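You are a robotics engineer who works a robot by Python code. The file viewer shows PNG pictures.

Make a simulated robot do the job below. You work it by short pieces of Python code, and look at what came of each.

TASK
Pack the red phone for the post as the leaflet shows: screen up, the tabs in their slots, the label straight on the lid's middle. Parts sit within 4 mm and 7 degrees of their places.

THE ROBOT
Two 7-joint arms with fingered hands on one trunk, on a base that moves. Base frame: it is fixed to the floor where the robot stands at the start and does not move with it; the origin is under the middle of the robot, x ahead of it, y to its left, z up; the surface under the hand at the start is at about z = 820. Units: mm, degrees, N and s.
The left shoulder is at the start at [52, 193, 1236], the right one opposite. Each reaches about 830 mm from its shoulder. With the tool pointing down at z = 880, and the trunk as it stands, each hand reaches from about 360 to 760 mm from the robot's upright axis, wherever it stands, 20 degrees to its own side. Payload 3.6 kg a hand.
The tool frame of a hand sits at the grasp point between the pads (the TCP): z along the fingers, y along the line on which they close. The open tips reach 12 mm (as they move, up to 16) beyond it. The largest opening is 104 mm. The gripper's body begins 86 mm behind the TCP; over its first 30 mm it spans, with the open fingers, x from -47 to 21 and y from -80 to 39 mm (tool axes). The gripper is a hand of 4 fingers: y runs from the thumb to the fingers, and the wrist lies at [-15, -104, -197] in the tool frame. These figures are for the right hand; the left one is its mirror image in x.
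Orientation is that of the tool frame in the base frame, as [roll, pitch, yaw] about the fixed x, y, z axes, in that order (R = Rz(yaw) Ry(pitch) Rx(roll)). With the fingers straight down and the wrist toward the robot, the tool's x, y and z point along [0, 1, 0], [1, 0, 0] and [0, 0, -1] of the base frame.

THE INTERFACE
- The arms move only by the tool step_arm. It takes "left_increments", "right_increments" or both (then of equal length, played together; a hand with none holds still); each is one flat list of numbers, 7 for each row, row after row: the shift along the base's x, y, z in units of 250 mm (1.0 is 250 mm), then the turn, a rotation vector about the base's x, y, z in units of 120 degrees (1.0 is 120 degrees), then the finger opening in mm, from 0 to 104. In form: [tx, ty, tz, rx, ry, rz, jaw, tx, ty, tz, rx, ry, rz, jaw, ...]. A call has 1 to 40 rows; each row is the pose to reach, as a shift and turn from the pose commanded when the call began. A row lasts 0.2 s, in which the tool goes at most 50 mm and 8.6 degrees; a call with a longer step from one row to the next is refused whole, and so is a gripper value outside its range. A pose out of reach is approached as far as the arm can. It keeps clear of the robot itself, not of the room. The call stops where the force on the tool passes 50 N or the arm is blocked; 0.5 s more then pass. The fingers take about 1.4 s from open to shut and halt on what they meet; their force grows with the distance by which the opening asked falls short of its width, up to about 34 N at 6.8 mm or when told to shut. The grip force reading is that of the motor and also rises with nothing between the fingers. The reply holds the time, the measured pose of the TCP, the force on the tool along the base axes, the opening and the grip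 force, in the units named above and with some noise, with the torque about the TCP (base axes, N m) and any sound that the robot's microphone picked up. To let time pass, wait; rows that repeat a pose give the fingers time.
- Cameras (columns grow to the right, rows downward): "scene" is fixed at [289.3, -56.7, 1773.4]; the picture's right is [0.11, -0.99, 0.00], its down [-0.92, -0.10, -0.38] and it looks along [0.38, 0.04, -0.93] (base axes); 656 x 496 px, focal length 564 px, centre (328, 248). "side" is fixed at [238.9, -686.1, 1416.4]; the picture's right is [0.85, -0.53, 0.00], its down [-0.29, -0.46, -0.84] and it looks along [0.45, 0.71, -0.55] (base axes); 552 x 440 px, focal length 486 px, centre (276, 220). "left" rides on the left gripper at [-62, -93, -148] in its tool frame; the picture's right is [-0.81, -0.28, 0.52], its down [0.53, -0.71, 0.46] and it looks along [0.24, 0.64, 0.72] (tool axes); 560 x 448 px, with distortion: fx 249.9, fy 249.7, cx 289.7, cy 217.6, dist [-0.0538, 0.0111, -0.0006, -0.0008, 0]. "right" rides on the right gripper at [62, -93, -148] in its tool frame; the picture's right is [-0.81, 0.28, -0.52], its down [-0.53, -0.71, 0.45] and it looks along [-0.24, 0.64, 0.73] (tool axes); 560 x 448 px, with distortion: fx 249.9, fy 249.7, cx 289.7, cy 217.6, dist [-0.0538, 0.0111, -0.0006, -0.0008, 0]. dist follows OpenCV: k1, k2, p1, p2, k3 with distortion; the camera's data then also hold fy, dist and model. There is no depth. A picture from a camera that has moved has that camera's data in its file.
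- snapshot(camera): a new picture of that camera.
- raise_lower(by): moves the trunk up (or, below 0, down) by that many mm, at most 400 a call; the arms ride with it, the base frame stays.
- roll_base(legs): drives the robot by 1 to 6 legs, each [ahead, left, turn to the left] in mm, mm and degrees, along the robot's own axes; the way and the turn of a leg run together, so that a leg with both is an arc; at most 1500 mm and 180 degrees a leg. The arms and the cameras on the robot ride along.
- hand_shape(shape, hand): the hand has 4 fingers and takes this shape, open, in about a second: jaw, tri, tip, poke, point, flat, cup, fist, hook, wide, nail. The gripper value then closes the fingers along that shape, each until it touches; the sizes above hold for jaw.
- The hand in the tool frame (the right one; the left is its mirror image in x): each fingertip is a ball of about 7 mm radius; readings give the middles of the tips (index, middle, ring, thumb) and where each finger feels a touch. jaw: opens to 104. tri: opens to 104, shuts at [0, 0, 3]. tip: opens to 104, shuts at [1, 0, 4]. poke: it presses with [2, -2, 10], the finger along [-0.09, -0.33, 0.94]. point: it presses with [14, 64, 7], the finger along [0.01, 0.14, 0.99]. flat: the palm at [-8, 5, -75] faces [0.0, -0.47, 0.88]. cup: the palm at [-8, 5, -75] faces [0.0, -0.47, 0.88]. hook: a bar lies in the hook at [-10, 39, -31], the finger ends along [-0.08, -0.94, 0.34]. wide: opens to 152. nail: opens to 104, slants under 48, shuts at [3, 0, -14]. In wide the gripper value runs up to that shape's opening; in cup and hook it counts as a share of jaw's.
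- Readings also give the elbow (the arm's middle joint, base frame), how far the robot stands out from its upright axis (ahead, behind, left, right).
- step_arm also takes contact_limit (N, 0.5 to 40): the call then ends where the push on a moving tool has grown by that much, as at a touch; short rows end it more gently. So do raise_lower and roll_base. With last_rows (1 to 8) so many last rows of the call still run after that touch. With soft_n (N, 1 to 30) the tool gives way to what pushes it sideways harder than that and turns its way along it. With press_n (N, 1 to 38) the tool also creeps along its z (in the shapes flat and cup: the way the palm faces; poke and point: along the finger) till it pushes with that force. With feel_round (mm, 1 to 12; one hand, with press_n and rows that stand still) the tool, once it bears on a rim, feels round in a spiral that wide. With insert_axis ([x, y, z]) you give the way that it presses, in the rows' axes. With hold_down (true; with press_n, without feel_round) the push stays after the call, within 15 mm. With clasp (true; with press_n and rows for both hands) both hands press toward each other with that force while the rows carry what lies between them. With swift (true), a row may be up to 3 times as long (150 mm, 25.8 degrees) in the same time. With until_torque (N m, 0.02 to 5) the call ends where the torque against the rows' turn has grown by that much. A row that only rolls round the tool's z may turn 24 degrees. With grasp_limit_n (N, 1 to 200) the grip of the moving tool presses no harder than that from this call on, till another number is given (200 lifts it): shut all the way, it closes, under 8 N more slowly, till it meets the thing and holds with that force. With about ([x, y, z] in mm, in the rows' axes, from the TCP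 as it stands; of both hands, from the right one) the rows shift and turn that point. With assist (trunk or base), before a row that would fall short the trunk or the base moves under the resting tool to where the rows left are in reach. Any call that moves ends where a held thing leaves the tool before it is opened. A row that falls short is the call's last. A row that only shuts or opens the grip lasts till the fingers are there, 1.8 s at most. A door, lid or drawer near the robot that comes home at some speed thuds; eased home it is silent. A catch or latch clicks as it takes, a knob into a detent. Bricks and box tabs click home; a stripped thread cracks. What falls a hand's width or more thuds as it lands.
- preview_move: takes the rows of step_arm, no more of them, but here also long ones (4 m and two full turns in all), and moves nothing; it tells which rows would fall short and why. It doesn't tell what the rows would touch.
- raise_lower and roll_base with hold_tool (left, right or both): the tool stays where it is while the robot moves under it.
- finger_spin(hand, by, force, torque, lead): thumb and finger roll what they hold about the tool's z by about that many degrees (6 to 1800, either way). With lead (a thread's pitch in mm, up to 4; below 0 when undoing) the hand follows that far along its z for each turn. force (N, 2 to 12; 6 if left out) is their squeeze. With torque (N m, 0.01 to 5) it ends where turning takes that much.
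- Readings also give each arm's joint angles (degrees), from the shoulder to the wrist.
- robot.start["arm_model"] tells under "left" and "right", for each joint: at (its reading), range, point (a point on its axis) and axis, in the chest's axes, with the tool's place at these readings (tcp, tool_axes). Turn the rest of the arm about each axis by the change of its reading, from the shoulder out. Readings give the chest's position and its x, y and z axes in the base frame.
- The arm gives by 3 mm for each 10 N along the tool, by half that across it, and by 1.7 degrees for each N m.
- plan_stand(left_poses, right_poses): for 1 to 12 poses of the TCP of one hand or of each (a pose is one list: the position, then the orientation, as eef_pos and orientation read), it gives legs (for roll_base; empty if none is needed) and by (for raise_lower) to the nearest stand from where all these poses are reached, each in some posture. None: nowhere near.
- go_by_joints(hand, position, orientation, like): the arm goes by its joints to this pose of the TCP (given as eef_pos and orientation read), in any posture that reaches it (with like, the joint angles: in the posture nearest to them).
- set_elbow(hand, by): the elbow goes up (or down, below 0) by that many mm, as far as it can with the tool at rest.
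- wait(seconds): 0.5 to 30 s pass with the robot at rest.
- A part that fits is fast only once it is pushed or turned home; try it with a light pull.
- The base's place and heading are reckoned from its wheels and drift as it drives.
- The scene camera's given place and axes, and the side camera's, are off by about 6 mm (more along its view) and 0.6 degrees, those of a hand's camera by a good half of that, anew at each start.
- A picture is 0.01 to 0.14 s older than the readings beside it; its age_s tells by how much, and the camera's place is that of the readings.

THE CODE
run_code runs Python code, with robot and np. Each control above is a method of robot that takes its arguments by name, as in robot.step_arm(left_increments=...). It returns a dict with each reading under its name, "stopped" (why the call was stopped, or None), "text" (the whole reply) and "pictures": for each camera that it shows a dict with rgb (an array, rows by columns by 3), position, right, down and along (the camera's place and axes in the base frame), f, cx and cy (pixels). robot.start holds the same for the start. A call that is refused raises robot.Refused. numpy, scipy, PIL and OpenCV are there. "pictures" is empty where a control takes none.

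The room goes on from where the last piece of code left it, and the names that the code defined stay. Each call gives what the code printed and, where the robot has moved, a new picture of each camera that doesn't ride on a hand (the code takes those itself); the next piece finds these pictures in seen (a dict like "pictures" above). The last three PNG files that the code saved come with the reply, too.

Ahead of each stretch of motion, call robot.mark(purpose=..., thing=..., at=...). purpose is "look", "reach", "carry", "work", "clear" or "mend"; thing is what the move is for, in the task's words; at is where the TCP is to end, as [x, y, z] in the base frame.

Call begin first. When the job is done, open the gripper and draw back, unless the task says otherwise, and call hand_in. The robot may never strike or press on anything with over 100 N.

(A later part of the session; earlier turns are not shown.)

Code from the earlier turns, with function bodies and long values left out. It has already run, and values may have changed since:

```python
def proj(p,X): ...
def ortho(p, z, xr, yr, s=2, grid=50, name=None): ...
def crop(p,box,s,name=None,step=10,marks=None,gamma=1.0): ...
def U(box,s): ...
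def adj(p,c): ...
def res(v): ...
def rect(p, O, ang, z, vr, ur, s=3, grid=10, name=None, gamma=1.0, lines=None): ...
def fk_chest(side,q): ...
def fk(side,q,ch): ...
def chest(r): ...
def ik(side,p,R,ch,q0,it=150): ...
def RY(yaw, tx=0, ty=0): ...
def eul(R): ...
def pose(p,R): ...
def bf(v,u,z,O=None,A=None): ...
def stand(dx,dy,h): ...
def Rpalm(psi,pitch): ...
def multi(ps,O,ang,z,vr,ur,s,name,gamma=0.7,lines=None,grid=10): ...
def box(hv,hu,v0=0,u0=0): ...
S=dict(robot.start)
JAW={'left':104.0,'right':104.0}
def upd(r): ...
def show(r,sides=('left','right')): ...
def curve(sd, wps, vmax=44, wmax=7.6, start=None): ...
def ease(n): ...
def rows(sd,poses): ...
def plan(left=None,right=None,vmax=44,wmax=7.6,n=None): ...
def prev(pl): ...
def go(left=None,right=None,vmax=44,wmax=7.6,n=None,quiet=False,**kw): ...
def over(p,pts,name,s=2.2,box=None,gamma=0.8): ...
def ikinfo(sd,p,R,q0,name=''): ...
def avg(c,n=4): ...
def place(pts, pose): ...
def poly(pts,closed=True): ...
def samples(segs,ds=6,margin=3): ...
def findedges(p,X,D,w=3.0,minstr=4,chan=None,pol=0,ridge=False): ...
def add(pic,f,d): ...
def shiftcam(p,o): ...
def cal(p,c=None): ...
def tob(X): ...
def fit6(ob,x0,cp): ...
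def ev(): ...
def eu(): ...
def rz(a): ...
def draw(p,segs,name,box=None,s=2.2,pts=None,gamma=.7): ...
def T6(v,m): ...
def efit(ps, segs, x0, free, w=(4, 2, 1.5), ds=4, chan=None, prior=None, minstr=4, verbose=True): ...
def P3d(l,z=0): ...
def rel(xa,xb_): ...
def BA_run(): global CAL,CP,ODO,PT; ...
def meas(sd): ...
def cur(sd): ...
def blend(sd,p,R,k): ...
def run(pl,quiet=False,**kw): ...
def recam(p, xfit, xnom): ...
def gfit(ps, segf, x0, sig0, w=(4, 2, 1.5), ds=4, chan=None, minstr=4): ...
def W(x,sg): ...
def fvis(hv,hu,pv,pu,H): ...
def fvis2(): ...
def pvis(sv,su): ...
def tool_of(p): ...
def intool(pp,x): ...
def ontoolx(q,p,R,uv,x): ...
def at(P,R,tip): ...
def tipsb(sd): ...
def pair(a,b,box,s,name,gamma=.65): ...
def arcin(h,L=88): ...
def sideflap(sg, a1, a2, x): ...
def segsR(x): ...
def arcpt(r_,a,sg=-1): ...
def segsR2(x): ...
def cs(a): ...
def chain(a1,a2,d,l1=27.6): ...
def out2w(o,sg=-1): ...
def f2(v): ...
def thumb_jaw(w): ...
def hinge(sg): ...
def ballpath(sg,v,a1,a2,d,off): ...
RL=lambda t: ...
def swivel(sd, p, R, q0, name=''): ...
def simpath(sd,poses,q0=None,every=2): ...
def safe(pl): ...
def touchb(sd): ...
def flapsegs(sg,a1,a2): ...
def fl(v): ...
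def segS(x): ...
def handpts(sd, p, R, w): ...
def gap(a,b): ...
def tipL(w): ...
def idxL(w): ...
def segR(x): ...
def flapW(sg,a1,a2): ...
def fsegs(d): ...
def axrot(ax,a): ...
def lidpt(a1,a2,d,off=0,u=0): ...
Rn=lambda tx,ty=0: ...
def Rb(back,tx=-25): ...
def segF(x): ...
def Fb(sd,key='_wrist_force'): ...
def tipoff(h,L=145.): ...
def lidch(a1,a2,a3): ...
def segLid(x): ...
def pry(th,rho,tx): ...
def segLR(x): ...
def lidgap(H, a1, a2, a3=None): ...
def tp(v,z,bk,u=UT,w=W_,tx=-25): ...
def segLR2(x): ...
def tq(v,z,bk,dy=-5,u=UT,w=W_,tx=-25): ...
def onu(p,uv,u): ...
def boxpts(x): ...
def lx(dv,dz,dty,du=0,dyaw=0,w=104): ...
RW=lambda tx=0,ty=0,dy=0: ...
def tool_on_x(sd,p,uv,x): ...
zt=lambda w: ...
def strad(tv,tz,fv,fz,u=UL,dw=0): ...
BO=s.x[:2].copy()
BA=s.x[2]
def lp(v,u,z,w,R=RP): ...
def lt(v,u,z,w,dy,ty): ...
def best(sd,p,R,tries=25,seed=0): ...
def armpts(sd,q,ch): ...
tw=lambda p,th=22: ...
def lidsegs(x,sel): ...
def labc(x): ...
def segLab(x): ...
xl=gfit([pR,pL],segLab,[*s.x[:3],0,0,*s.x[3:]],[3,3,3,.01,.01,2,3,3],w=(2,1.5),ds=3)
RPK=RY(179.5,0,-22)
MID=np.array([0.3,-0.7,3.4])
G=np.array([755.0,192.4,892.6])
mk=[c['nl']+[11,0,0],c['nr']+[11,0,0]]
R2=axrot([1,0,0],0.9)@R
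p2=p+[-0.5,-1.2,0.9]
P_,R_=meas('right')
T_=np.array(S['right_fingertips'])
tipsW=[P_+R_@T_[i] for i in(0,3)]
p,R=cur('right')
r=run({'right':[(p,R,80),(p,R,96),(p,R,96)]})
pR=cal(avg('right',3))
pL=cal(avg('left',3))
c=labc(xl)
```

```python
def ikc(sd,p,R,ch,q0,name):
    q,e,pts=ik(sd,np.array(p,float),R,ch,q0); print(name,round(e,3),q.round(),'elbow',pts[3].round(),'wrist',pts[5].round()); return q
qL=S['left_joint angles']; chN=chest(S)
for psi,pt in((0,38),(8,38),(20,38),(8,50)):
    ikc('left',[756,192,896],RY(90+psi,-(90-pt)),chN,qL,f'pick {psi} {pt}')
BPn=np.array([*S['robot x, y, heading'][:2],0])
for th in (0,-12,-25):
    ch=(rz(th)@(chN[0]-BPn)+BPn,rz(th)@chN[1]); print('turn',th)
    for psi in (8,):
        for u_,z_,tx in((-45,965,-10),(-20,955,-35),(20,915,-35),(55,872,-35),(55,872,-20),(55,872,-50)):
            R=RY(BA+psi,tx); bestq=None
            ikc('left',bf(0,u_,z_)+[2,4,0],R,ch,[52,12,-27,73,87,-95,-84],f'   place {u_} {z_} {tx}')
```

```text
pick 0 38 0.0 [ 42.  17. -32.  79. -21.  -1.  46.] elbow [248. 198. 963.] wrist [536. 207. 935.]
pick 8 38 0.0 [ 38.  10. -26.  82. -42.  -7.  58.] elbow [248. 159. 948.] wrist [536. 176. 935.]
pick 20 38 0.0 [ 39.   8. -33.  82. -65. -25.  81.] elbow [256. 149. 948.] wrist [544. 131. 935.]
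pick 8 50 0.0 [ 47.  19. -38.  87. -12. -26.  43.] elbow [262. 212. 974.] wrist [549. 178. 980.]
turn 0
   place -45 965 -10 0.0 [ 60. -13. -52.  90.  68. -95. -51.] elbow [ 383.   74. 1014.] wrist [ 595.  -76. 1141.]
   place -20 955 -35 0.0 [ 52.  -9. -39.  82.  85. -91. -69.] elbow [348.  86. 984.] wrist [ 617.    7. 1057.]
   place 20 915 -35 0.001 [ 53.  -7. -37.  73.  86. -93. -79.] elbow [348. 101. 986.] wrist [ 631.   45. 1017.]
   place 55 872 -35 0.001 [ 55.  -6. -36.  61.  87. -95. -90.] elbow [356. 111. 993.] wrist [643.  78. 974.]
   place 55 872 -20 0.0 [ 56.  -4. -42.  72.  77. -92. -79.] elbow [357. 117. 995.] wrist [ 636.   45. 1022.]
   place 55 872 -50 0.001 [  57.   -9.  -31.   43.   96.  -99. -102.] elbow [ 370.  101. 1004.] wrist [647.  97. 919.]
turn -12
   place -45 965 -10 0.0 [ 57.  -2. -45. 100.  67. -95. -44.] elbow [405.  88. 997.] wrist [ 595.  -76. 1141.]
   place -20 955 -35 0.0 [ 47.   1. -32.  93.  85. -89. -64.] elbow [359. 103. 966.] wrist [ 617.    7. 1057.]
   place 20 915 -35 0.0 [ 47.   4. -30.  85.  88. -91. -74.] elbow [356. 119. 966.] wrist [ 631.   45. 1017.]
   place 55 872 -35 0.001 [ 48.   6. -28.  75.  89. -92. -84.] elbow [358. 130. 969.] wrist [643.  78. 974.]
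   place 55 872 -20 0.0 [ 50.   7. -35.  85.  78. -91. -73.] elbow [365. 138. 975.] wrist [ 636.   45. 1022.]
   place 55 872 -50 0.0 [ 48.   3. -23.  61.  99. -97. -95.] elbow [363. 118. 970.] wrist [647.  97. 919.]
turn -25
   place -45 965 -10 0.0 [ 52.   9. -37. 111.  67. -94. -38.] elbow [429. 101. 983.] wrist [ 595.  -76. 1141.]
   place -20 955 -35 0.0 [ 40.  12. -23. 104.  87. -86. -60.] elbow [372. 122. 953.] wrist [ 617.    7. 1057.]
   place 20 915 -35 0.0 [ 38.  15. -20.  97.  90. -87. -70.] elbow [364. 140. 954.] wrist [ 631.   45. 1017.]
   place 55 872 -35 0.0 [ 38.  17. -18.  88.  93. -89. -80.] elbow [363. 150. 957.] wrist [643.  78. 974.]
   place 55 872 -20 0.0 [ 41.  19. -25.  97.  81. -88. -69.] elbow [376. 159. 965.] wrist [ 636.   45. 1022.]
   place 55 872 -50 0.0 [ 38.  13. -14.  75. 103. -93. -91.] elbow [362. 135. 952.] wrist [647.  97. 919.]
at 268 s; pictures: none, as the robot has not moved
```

```python
BOo=BO.copy(); BO=np.array([563.8,-169.2])+[1,4]; BA=-20.3
pr,Rr=cur('right'); RWATCH=RY(180+BA,0,0); PW=bf(112,-85,890)
wr=[(pr+[-8,0,30],Rr,96),(np.array([725,60,935.]),RY(175,0,-16),70),(PW,RWATCH,30)]
plR=plan(right=wr,vmax=48)['right']
PSI=12; RLP=RY(90+PSI,-48); GL=np.array([756,192.4,892.])
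zl=RLP[:,2]; fw=np.array([np.cos(np.radians(PSI)),np.sin(np.radians(PSI)),0])
wl=[(np.array([570,120,900.]),RY(108,-24),60),(GL-62*fw+[0,0,6],RLP,44)]
plL=plan(left=wl,vmax=40)['left']; p0=(*cur('left'),JAW['left']); d=5
n=max(len(plR),len(plL)+d); plL2=[p0]*d+plL; plL2+=[plL2[-1]]*(n-len(plL2)); plR2=plR+[plR[-1]]*(n-len(plR))
oL=simpath('left',plL2,every=1); oR=simpath('right',plR2,every=0)
print([gap(armpts('right',b[0],chN),armpts('left',a[0],chN))[0] for a,b in zip(oL,oR)], oR[-1][0].round(),oR[-1][2].round())
prev({'left':plL2,'right':plR2})
```

```text
0 [ 26.  19. -45. 138. -12. -98.  43.] 0.0 [169. 167. 938.]
    1 [ 26.  19. -45. 138. -12. -98.  43.] 0.0 [169. 167. 938.]
    2 [ 26.  19. -45. 138. -12. -98.  43.] 0.0 [169. 167. 938.]
    3 [ 26.  19. -45. 138. -12. -98.  43.] 0.0 [169. 167. 938.]
    4 [ 26.  19. -45. 138. -12. -98.  43.] 0.0 [169. 167. 938.]
    5 [ 26.  21. -45. 137. -13. -93.  44.] 0.0 [164. 177. 941.]
    6 [ 26.  24. -44. 135. -15. -84.  45.] 0.0 [157. 192. 947.]
    7 [ 27.  27. -44. 132. -17. -73.  47.] 0.0 [153. 204. 953.]
    8 [ 27.  28. -43. 126. -20. -62.  50.] 0.0 [153. 212. 957.]
    9 [ 29.  28. -41. 119. -24. -51.  53.] 0.001 [160. 215. 958.]
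    10 [ 30.  26. -39. 111. -30. -39.  58.] 0.0 [172. 210. 955.]
    11 [ 32.  23. -37. 103. -37. -30.  62.] 0.001 [186. 199. 951.]
    12 [ 32.  21. -35.  99. -41. -25.  64.] 0.0 [194. 191. 949.]
[np.float64(80.1), np.float64(80.6), np.float64(91.9), np.float64(110.2), np.float64(134.5), np.float64(143.7), np.float64(150.1), np.float64(177.2), np.float64(218.9), np.float64(236.3), np.float64(260.4), np.float64(261.2), np.float64(261.2)] [ -8.  49.  26. 121.  77. -69. -38.] [ 368. -529. 1056.]
rows {'left': 13, 'right': 13} every row is in reach
left fingertips at the last pose, as now bent (base frame): [[722.0, 181.0, 922.0], [718.0, 198.0, 922.0], [714.0, 213.0, 925.0], [671.0, 176.0, 867.0]]
right fingertips at the last pose, as now bent (base frame): [[660.0, -232.0, 886.0], [648.0, -290.0, 937.0], [662.0, -299.0, 945.0], [621.0, -336.0, 887.0]]
at 268 s; pictures: scene, side
```

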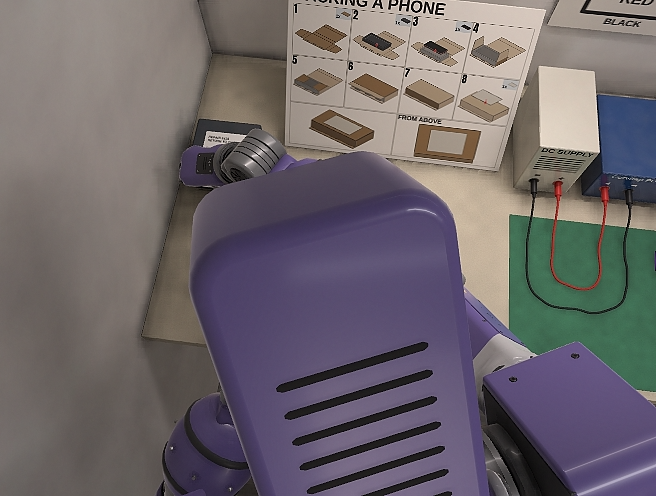

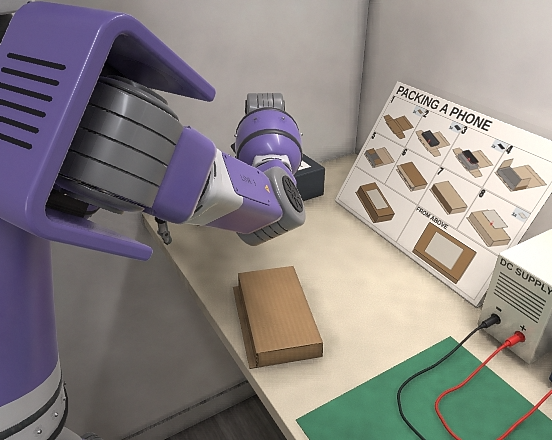

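```python
wl=[(np.array([615,88,900.]),RY(112,-24),60),(GL-62*fw+[0,0,6],RLP,44)]
plL=plan(left=wl,vmax=40)['left']; d=6
n=max(len(plR),len(plL)+d); plL2=[p0]*d+plL; plL2+=[plL2[-1]]*(n-len(plL2)); plR2=plR+[plR[-1]]*(n-len(plR))
oL=simpath('left',plL2,every=0); oR=simpath('right',plR2,every=0)
g=[gap(armpts('right',b[0],chN),armpts('left',a[0],chN))[0] for a,b in zip(oL,oR)]; print(min(g),[round(a[2][1]) for a in oL]); assert min(g)>50
robot.mark(purpose='reach',thing='label',at=[float(v) for v in GL])
r=run(safe({'left':plL2,'right':plR2}))
r=upd(robot.hand_shape(shape='tip',hand='left')); JAW['left']=104; show(r,['left'])
pR=cal(avg('right',4)); pL=cal(avg('left',4))
crop(pR,(0,0,560,448),2.2,'a.png',gamma=.8,step=20); crop(pL,(0,0,560,448),2.2,'b.png',gamma=.7,step=20)
```

```text
80.1 [167, 167, 167, 167, 167, 167, 166, 166, 168, 174, 189, 203, 208, 207]
left elbow y max 208 err 0.001 q end [ 35.  23. -39.  99. -44. -28.  71.]
Traceback (most recent call last):
  File "code139", line 7, in <module>
    r=run(safe({'left':plL2,'right':plR2}))
          ~~~~^^^^^^^^^^^^^^^^^^^^^^^^^^^^
  File "code65", line 5, in safe
    assert m<208
           ^^^^^
AssertionError
at 268 s; pictures: none, as the robot has not moved
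```

```python
PSI=20; RLP=RY(90+PSI,-48); fw=np.array([np.cos(np.radians(PSI)),np.sin(np.radians(PSI)),0])
wl=[(np.array([605,105,900.]),RY(113,-24),60),(GL-62*fw+[0,0,6],RLP,44)]
plL=plan(left=wl,vmax=40)['left']; d=6
n=max(len(plR),len(plL)+d); plL2=[p0]*d+plL; plL2+=[plL2[-1]]*(n-len(plL2)); plR2=plR+[plR[-1]]*(n-len(plR))
oL=simpath('left',plL2,every=0); oR=simpath('right',plR2,every=0)
g=[gap(armpts('right',b[0],chN),armpts('left',a[0],chN))[0] for a,b in zip(oL,oR)]; print(min(g),[round(a[2][1]) for a in oL]); assert min(g)>50
r=run(safe({'left':plL2,'right':plR2}))
r=upd(robot.hand_shape(shape='tip',hand='left')); JAW['left']=104; show(r,['left'])
pR=cal(avg('right',4)); pL=cal(avg('left',4))
crop(pR,(0,0,560,448),2.2,'a.png',gamma=.8,step=20); crop(pL,(0,0,560,448),2.2,'b.png',gamma=.7,step=20)
```

```text
80.1 [167, 167, 167, 167, 167, 167, 169, 173, 177, 181, 186, 188, 187, 184]
left elbow y max 188 err 0.0 q end [ 35.  19. -41.  99. -51. -38.  73.]
t 272.2 stopped None
  left [696.6, 173.5, 898.1] [132.1, -0.2, 110.2] F [0.2, 0.8, 0.3] M [-0.01, 0.02, -0.02] w 43.6 0.0 
     q [34.0, 18.9, -41.0, 99.3, -50.9, -38.4, 73.0] elb [206.4, 184.5, 948.2] tips [[-5.8, 29.3, 3.4], [11.8, 29.3, 5.1], [27.6, 29.9, 0.7], [0.4, -28.6, 3.3]]
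  right [641.4, -283.4, 891.8] [179.9, 0.0, 159.7] F [-0.7, 0.6, 0.1] M [0.03, -0.01, 0.04] w 29.6 0.1 
     q [-11.2, 52.8, 26.0, 121.7, 78.7, -65.3, -36.7] elb [373.6, -540.3, 1073.4] tips [[0.3, 22.6, 3.9], [-8.8, -4.0, -46.4], [-25.2, -7.6, -55.1], [-0.3, -23.2, 3.4]]
  > left joints allow a turn about the tool's z of: [120.0, -70.0]
  > right joints allow a turn about the tool's z of: [170.0, -180.0]
  > stops so far: 1
t 273.1 stopped None
  left [696.5, 173.7, 898.1] [132.1, -0.2, 110.2] F [0.0, 0.1, 0.5] M [-0.02, -0.03, 0.01] w 94.3 0.1 
     q [34.0, 18.9, -41.0, 99.3, -50.9, -38.4, 73.0] elb [206.4, 184.5, 948.2] tips [[0.4, 55.2, 2.8], [9.0, -2.9, -44.6], [24.9, -6.7, -52.8], [-0.1, -58.1, 1.7]]
  > stops so far: 1
at 278 s; pictures: scene, side, a.png, b.png
```

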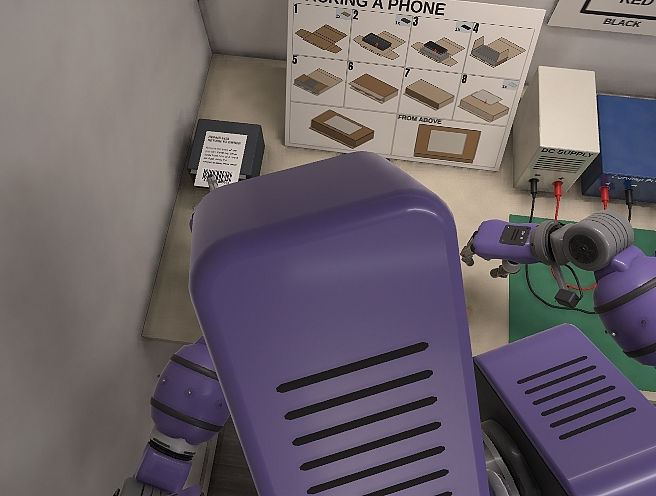

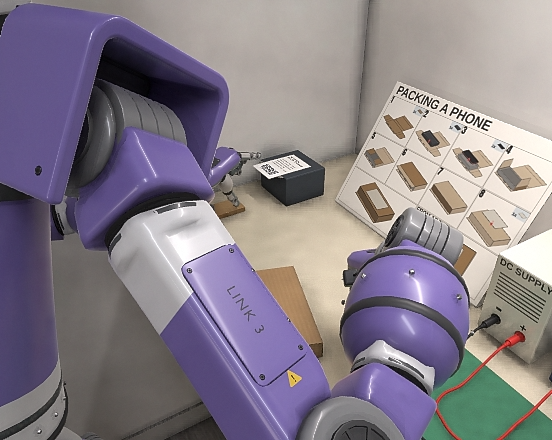

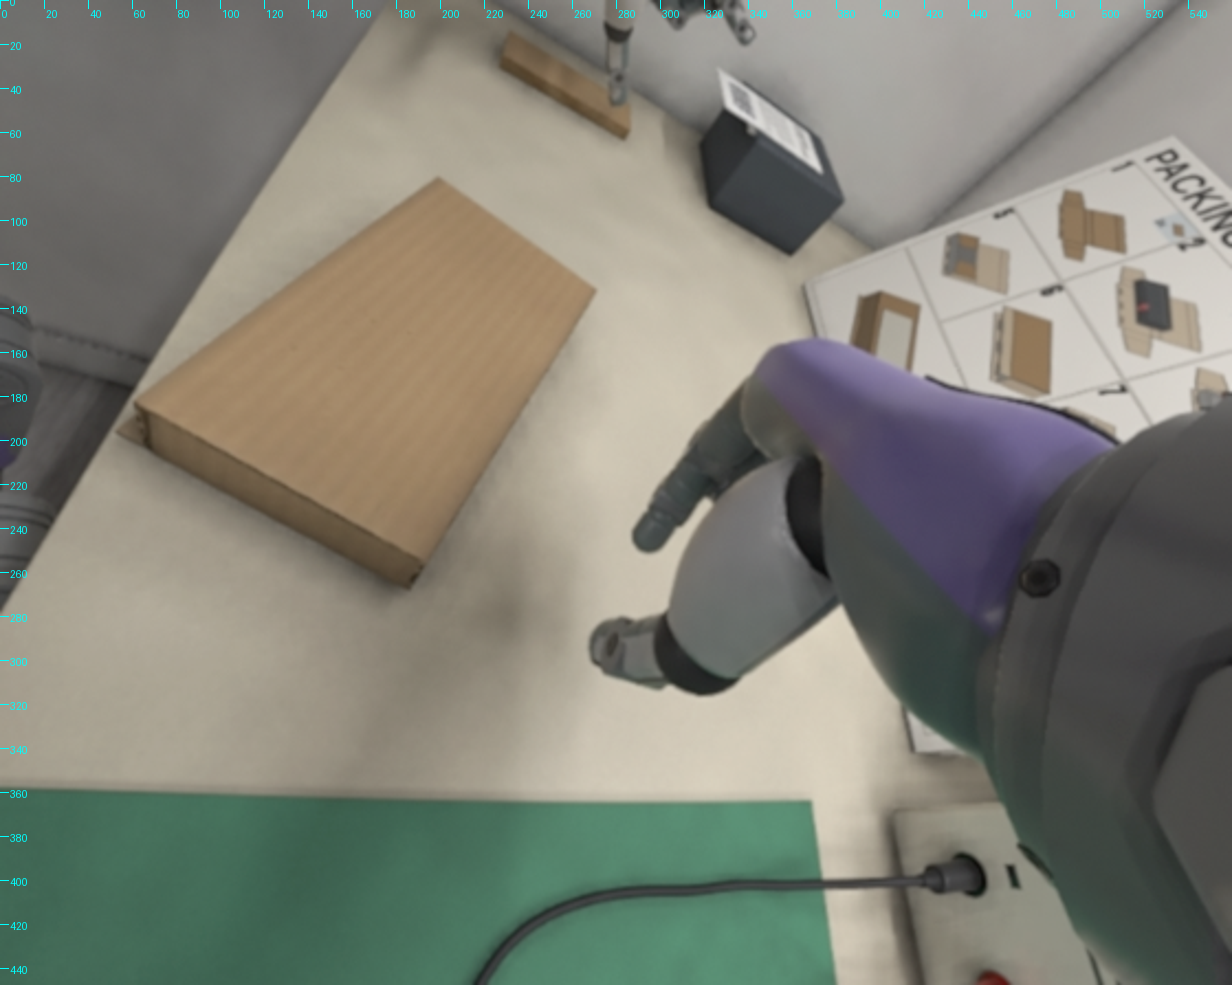

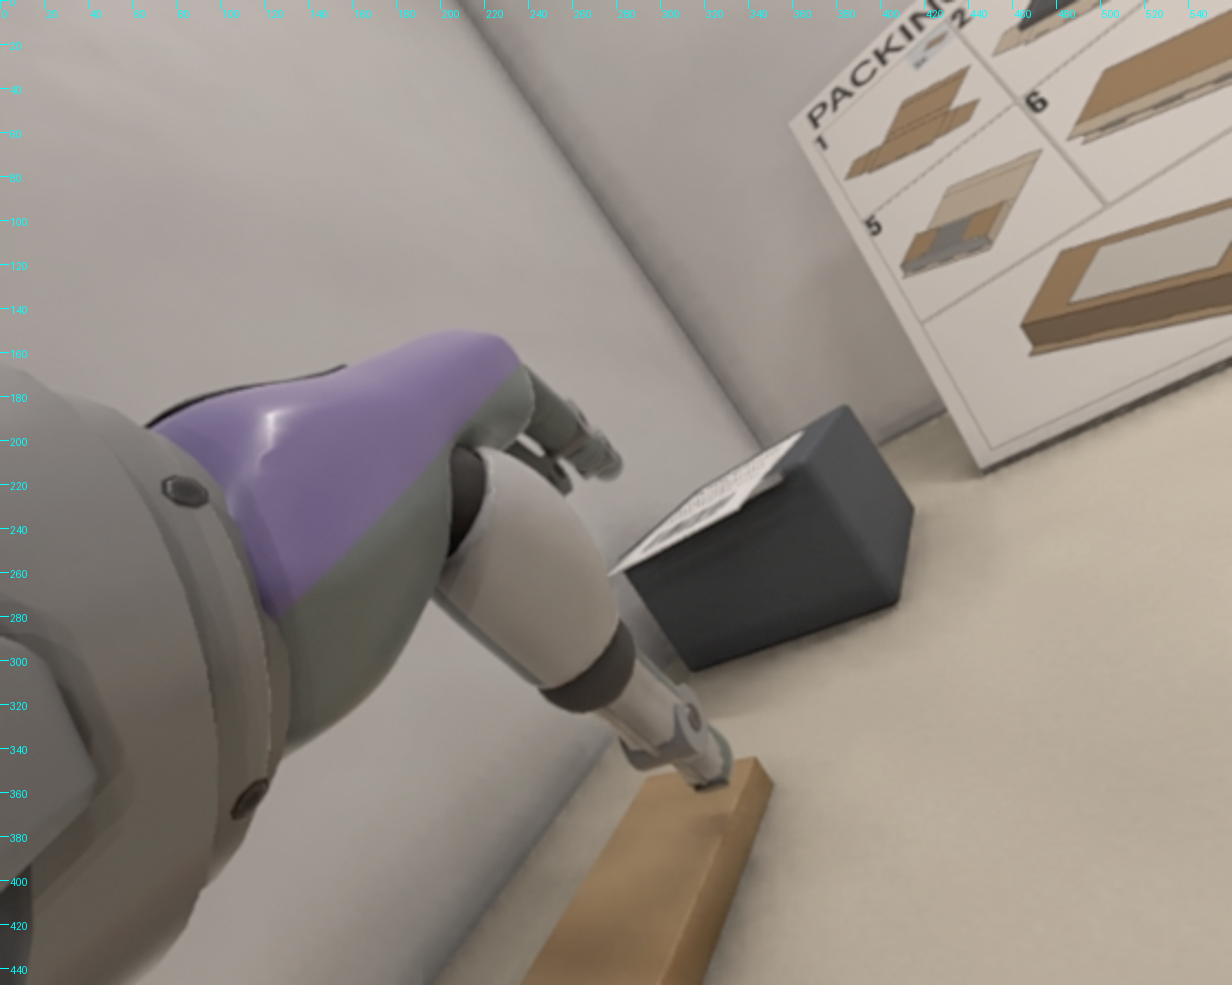

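```python
pRlid=cal(avg('right',10))
print('label corners in left cam',proj(pL,c['nl']),(608/2.2,575/2.2),proj(pL,c['nr']),proj(pL,c['fr']),(803/2.2,432/2.2))
MIDL=np.array([0.5,0,3.8]); GL=np.array([756.3,192.3,892.3])
r=run(safe(plan(left=[(at(GL-22*fw,RLP,MIDL),RLP,34),(at(GL,RLP,MIDL),RLP,24)],vmax=16)),grasp_limit_n=10)
P_,R_=meas('left'); T_=np.array(S['left_fingertips']); tipsW=[P_+R_@T_[i] for i in(0,3)]; print(np.round(tipsW,1))
pL=cal(avg('left',3)); pC=cal(avg('scene',2))
crop(pL,(220,170,400,330),6,'a.png',gamma=.7,marks=[proj(pL,t) for t in tipsW+[c['nl'],c['nr'],(c['nl']+c['nr'])/2]]); crop(pC,(180,110,275,205),9,'b.png')
```

```text
label corners in left cam [275.20037603 263.41270265] (276.3636363636363, 261.3636363636363) [335.54368478 231.29288946] [366.21930081 196.35086947] (364.99999999999994, 196.36363636363635)
left elbow y max 183 err 0.001 q end [ 43.  14. -40.  85. -52. -33.  76.]
t 288.8 stopped None
  left [752.4, 192.2, 895.6] [132.1, -0.2, 110.2] F [0.4, 0.0, -0.1] M [0.01, 0.0, 0.02] w 26.0 0.2 
     q [42.8, 14.1, -40.3, 85.8, -50.6, -33.4, 75.2] elb [257.9, 181.6, 956.7] tips [[-1.2, 19.0, 4.1], [9.1, -3.9, -48.0], [25.5, -6.9, -55.5], [-0.2, -22.3, 2.5]]
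  > left joints allow a turn about the tool's z of: [320.0, -80.0]
  > stops so far: 1
[[767.6 196.5 906.9]
 [740.2 187.6 877.4]]
at 289 s; pictures: scene, side, a.png, b.png
```

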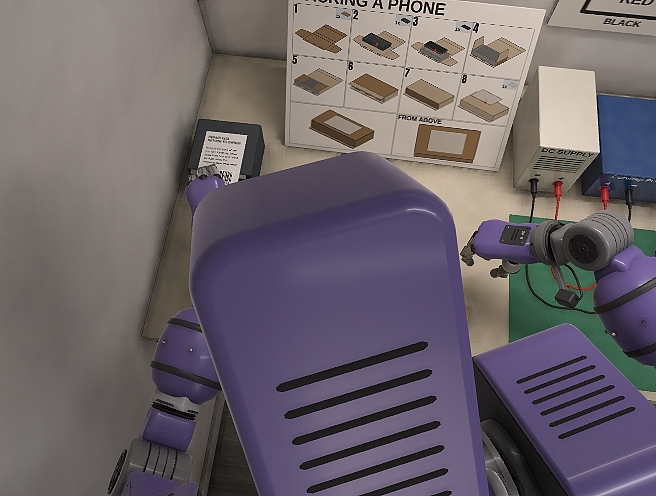

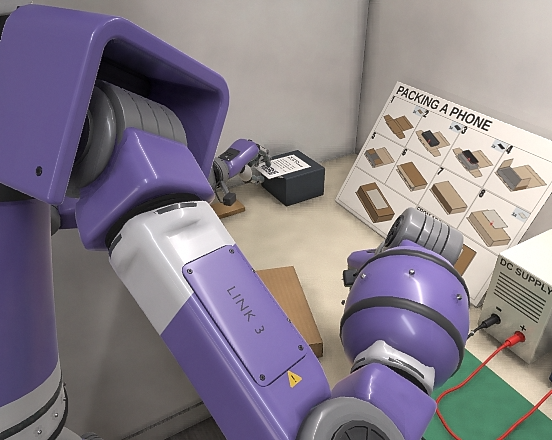

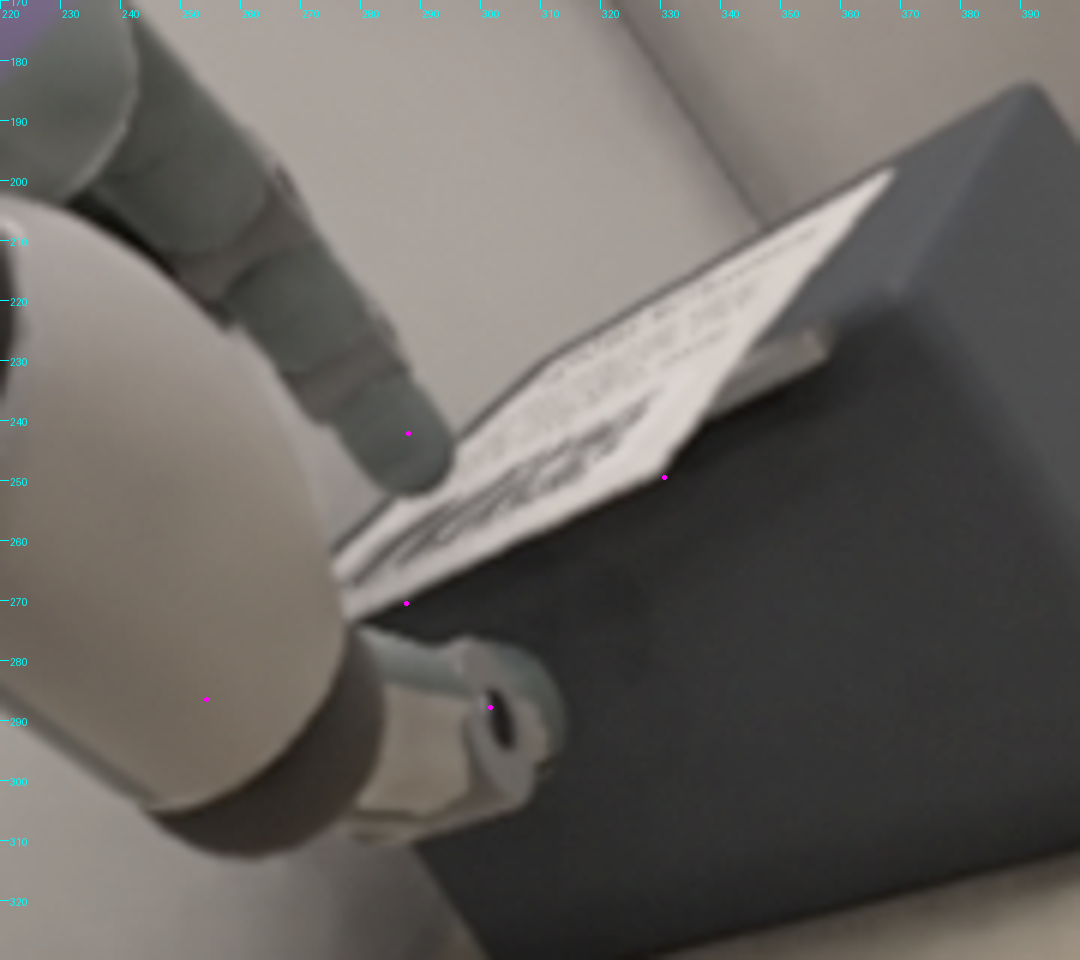

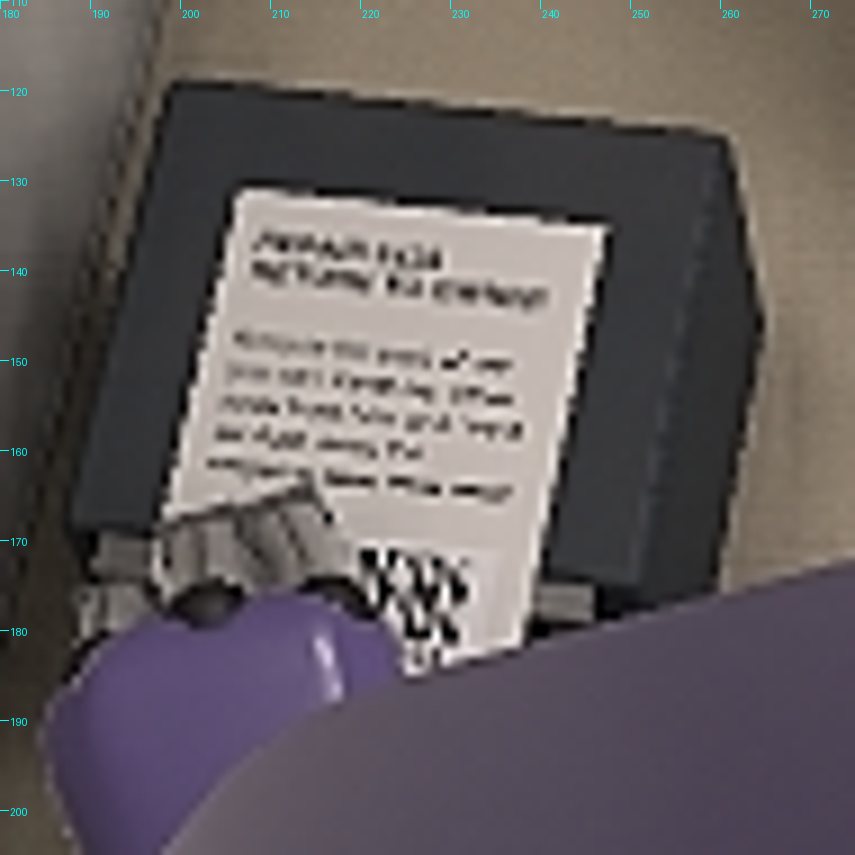

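```python
p,R=cur('left')
ps=[(p+[1.5,0,.5],R,15),(p+[2.5,0,2.5],R,6),(p+[3,0,4.5],R,0),(p+[3,0,5],R,0),(p+[3,0,5],R,0)]
r=run({'left':ps},grasp_limit_n=10)
P_,R_=meas('left'); T_=np.array(S['left_fingertips']); tipsW=[P_+R_@T_[i] for i in(0,3)]; print(np.round(tipsW,1))
pL=cal(avg('left',3)); pS=cal(avg('side',3))
crop(pL,(220,170,400,330),6,'a.png',gamma=.7); crop(pS,(225,130,335,215),10,'b.png',gamma=.8)
```

```text
t 290.3 stopped None
  left [755.3, 191.1, 900.1] [132.0, -0.1, 110.2] F [-0.1, 0.8, 5.6] M [0.04, -0.09, 0.04] w 2.0 9.4 
     q [43.4, 13.9, -40.4, 85.8, -49.9, -33.8, 74.4] elb [262.1, 180.8, 960.2] tips [[-1.3, 8.0, 4.3], [9.1, -3.9, -48.0], [25.5, -6.9, -55.5], [0.5, -7.5, 2.6]]
  > left_touch: [[-0.6, 3.9, 6.8], -, -, [-1.0, -7.4, -13.7]]
  > left joints allow a turn about the tool's z of: [320.0, -80.0]
  > stops so far: 1
[[763.8 192.8 903.2]
 [752.2 190.5 892.8]]
at 290 s; pictures: scene, side, a.png, b.png
```

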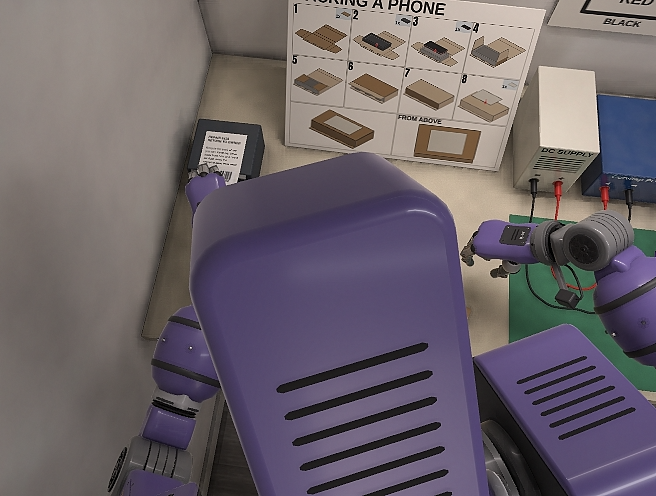

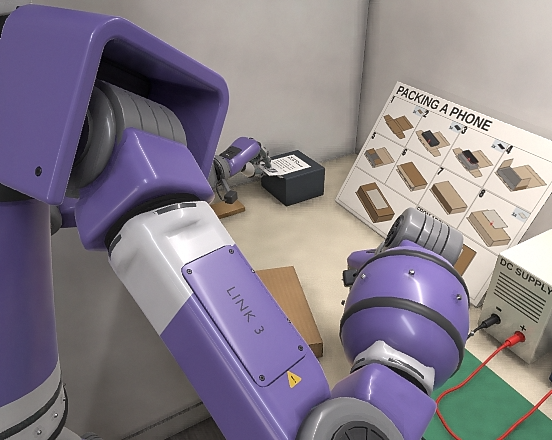

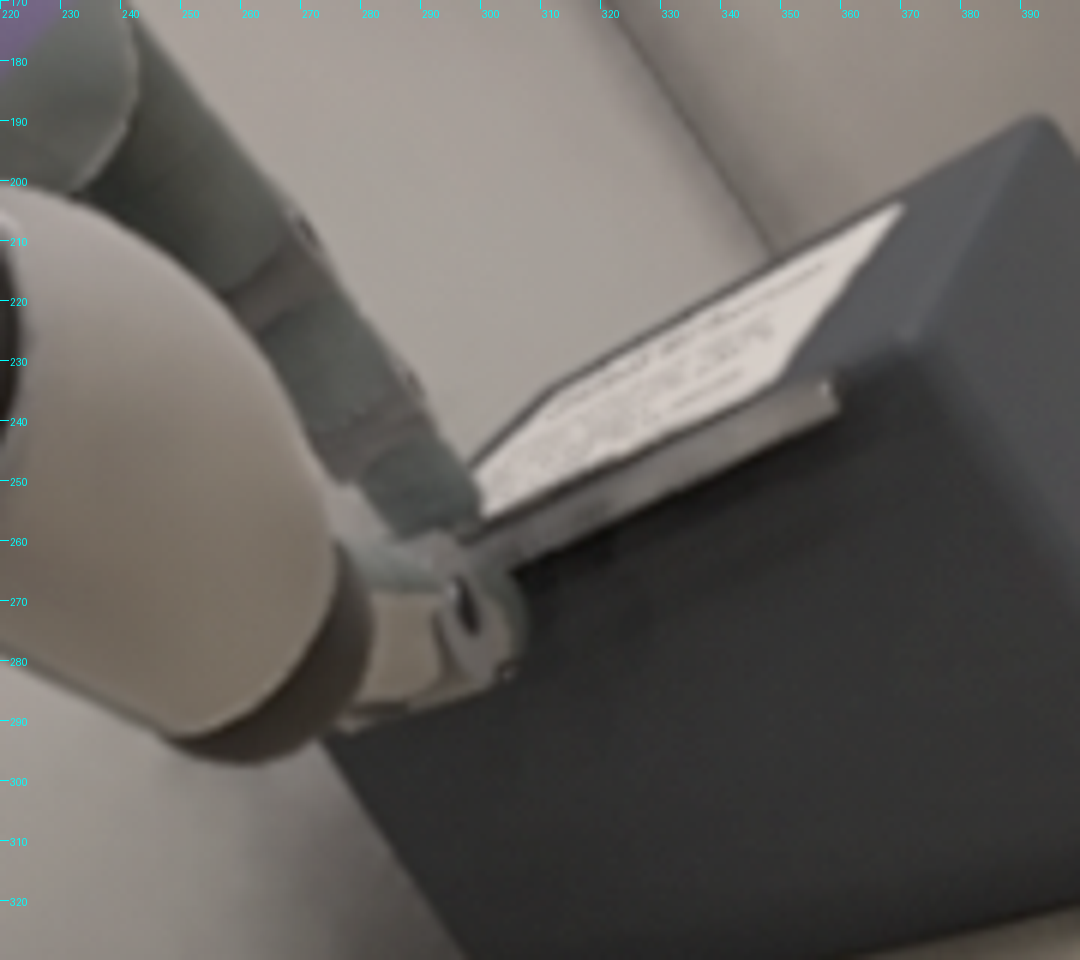

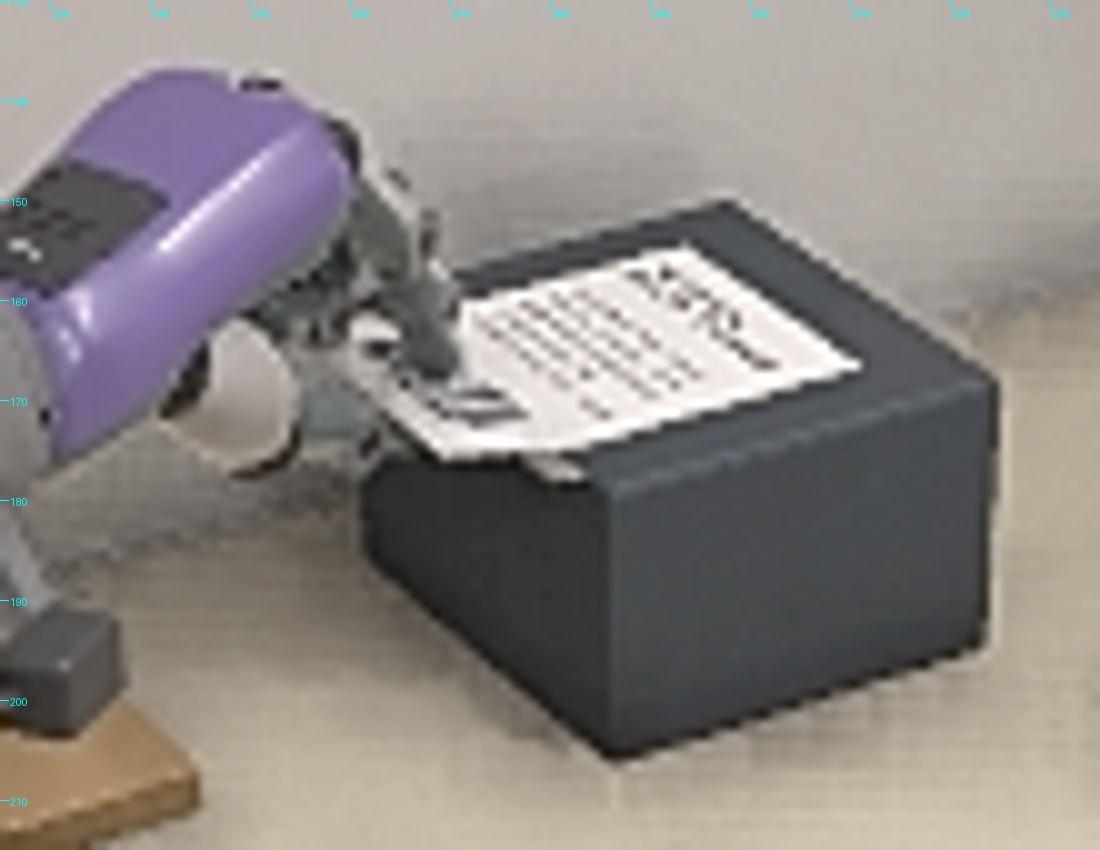

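```python
p,R=cur('left'); pP=p.copy()
robot.mark(purpose='work',thing='label',at=[float(v) for v in p+[32,0,85]])
ps=[(p+[.36*h,0,h],R,0) for h in(5,12,20,29,38,45)]
r=run({'left':ps},contact_limit=14)
pL=cal(avg('left',2)); pS=cal(avg('side',3))
crop(pL,(200,150,440,380),4.5,'a.png',gamma=.7); crop(pS,(225,110,335,215),9,'b.png',gamma=.8)
```

```text
t 292.7 stopped None
  left [770.7, 192.9, 945.5] [132.1, -0.1, 110.1] F [0.1, 0.3, -0.2] M [-0.01, 0.0, -0.01] w 2.0 10.1 
     q [48.7, 15.1, -42.5, 89.3, -39.6, -38.9, 67.1] elb [281.4, 194.7, 975.2] tips [[-2.9, 4.6, 3.7], [9.4, -3.7, -58.2], [24.6, -4.4, -64.7], [-0.9, -6.2, 2.1]]
  > left_touch: [[-2.1, -0.6, 3.0], -, -, [-2.3, 0.2, 1.5]]
  > left joints allow a turn about the tool's z of: [330.0, -80.0]
  > stops so far: 1
at 293 s; pictures: scene, side, a.png, b.png
```

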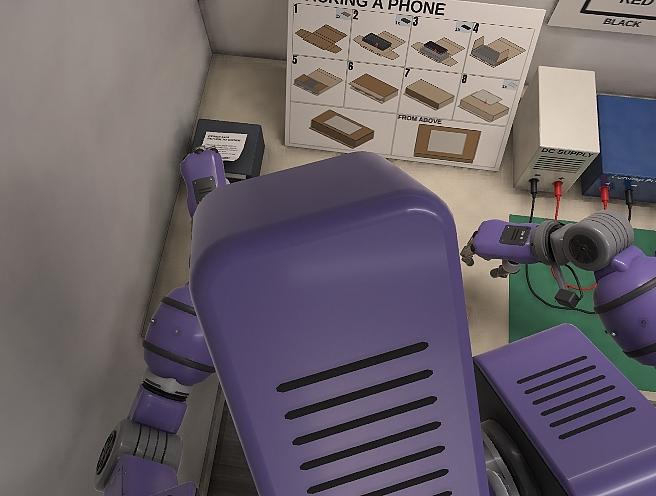

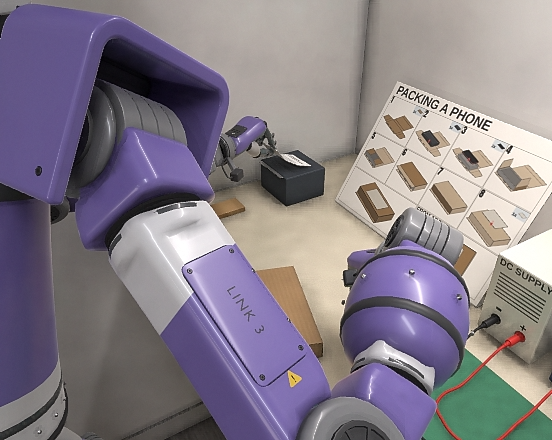

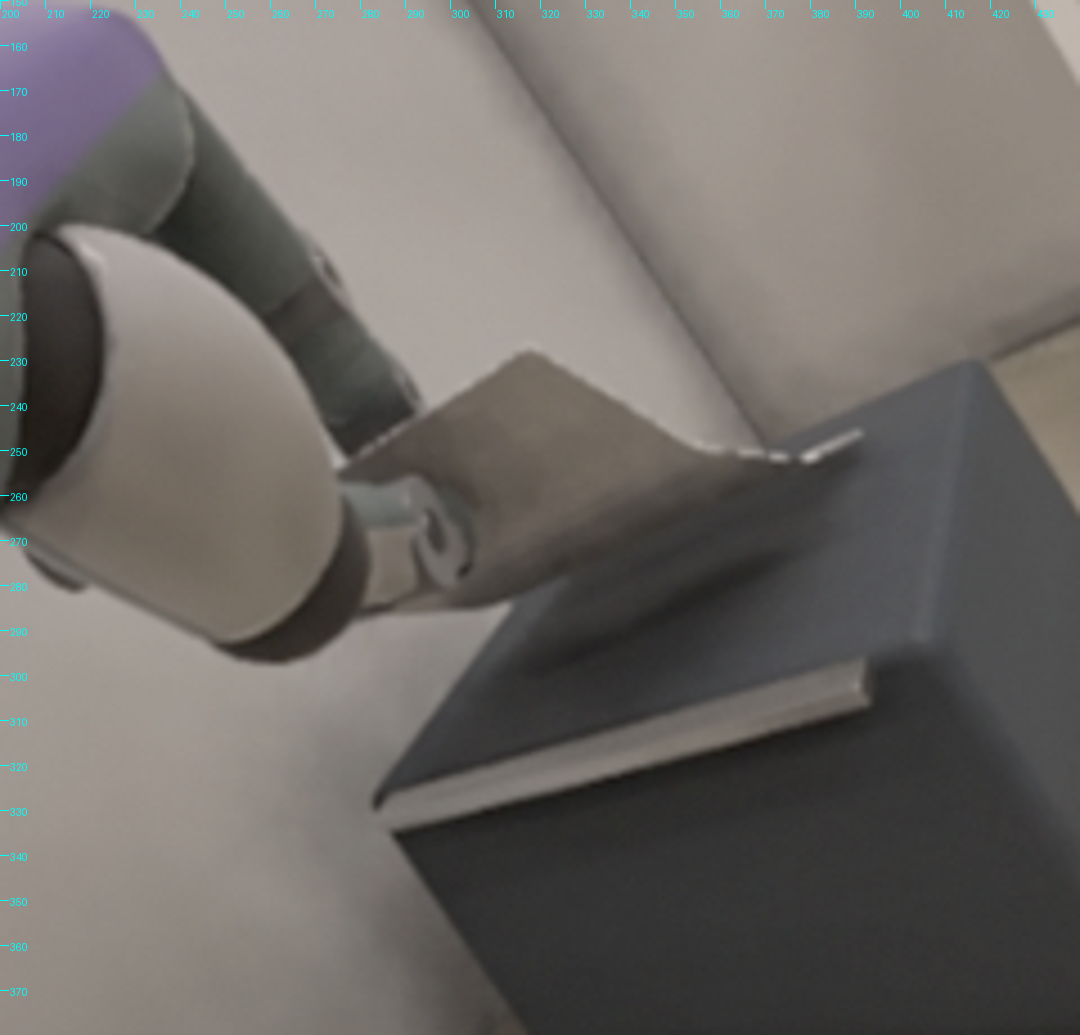

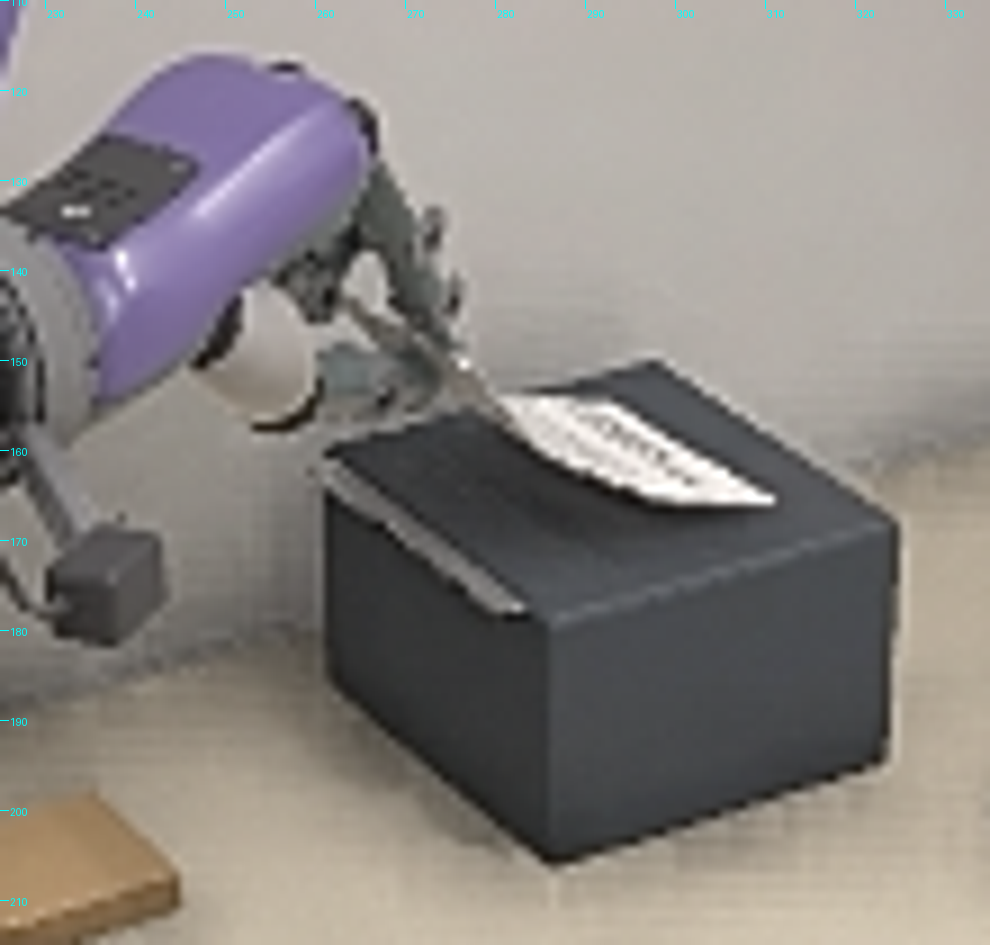

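```python
p,R=cur('left')
robot.mark(purpose='carry',thing='label',at=[float(v) for v in bf(0,-30,950)])
pl=plan(left=[(p+[2,-2,30],R,0),(p+[-10,-22,58],R,0)],vmax=18)
r=run(safe(pl))
pL=cal(avg('left',3)); pS=cal(avg('side',4)); pR=cal(avg('right',3)); pC=cal(avg('scene',3))
crop(pL,(180,130,480,400),3.6,'a.png',gamma=.7); crop(pS,(225,85,335,195),9,'b.png',gamma=.8); crop(pC,(160,100,280,210),8,'c.png',gamma=.8)
```

```text
left elbow y max 207 err 0.001 q end [ 52.  16. -44. 100. -31. -49.  59.]
t 294.3 stopped None
  left [761.0, 169.5, 1003.0] [132.1, -0.1, 110.2] F [0.7, -0.5, -0.3] M [-0.02, -0.01, -0.01] w 0.5 10.4 
     q [51.6, 15.9, -44.3, 99.8, -31.0, -49.4, 58.6] elb [291.2, 206.4, 983.4] tips [[-2.9, 4.6, 3.7], [9.4, -3.7, -58.2], [25.4, -3.5, -65.2], [-0.9, -6.2, 2.1]]
  > left_touch: [[-2.0, -0.3, 3.1], -, -, [-2.0, -0.4, 2.7]]
  > left joints allow a turn about the tool's z of: [100.0, -70.0]
  > stops so far: 1
at 294 s; pictures: scene, side, a.png, b.png, c.png
```

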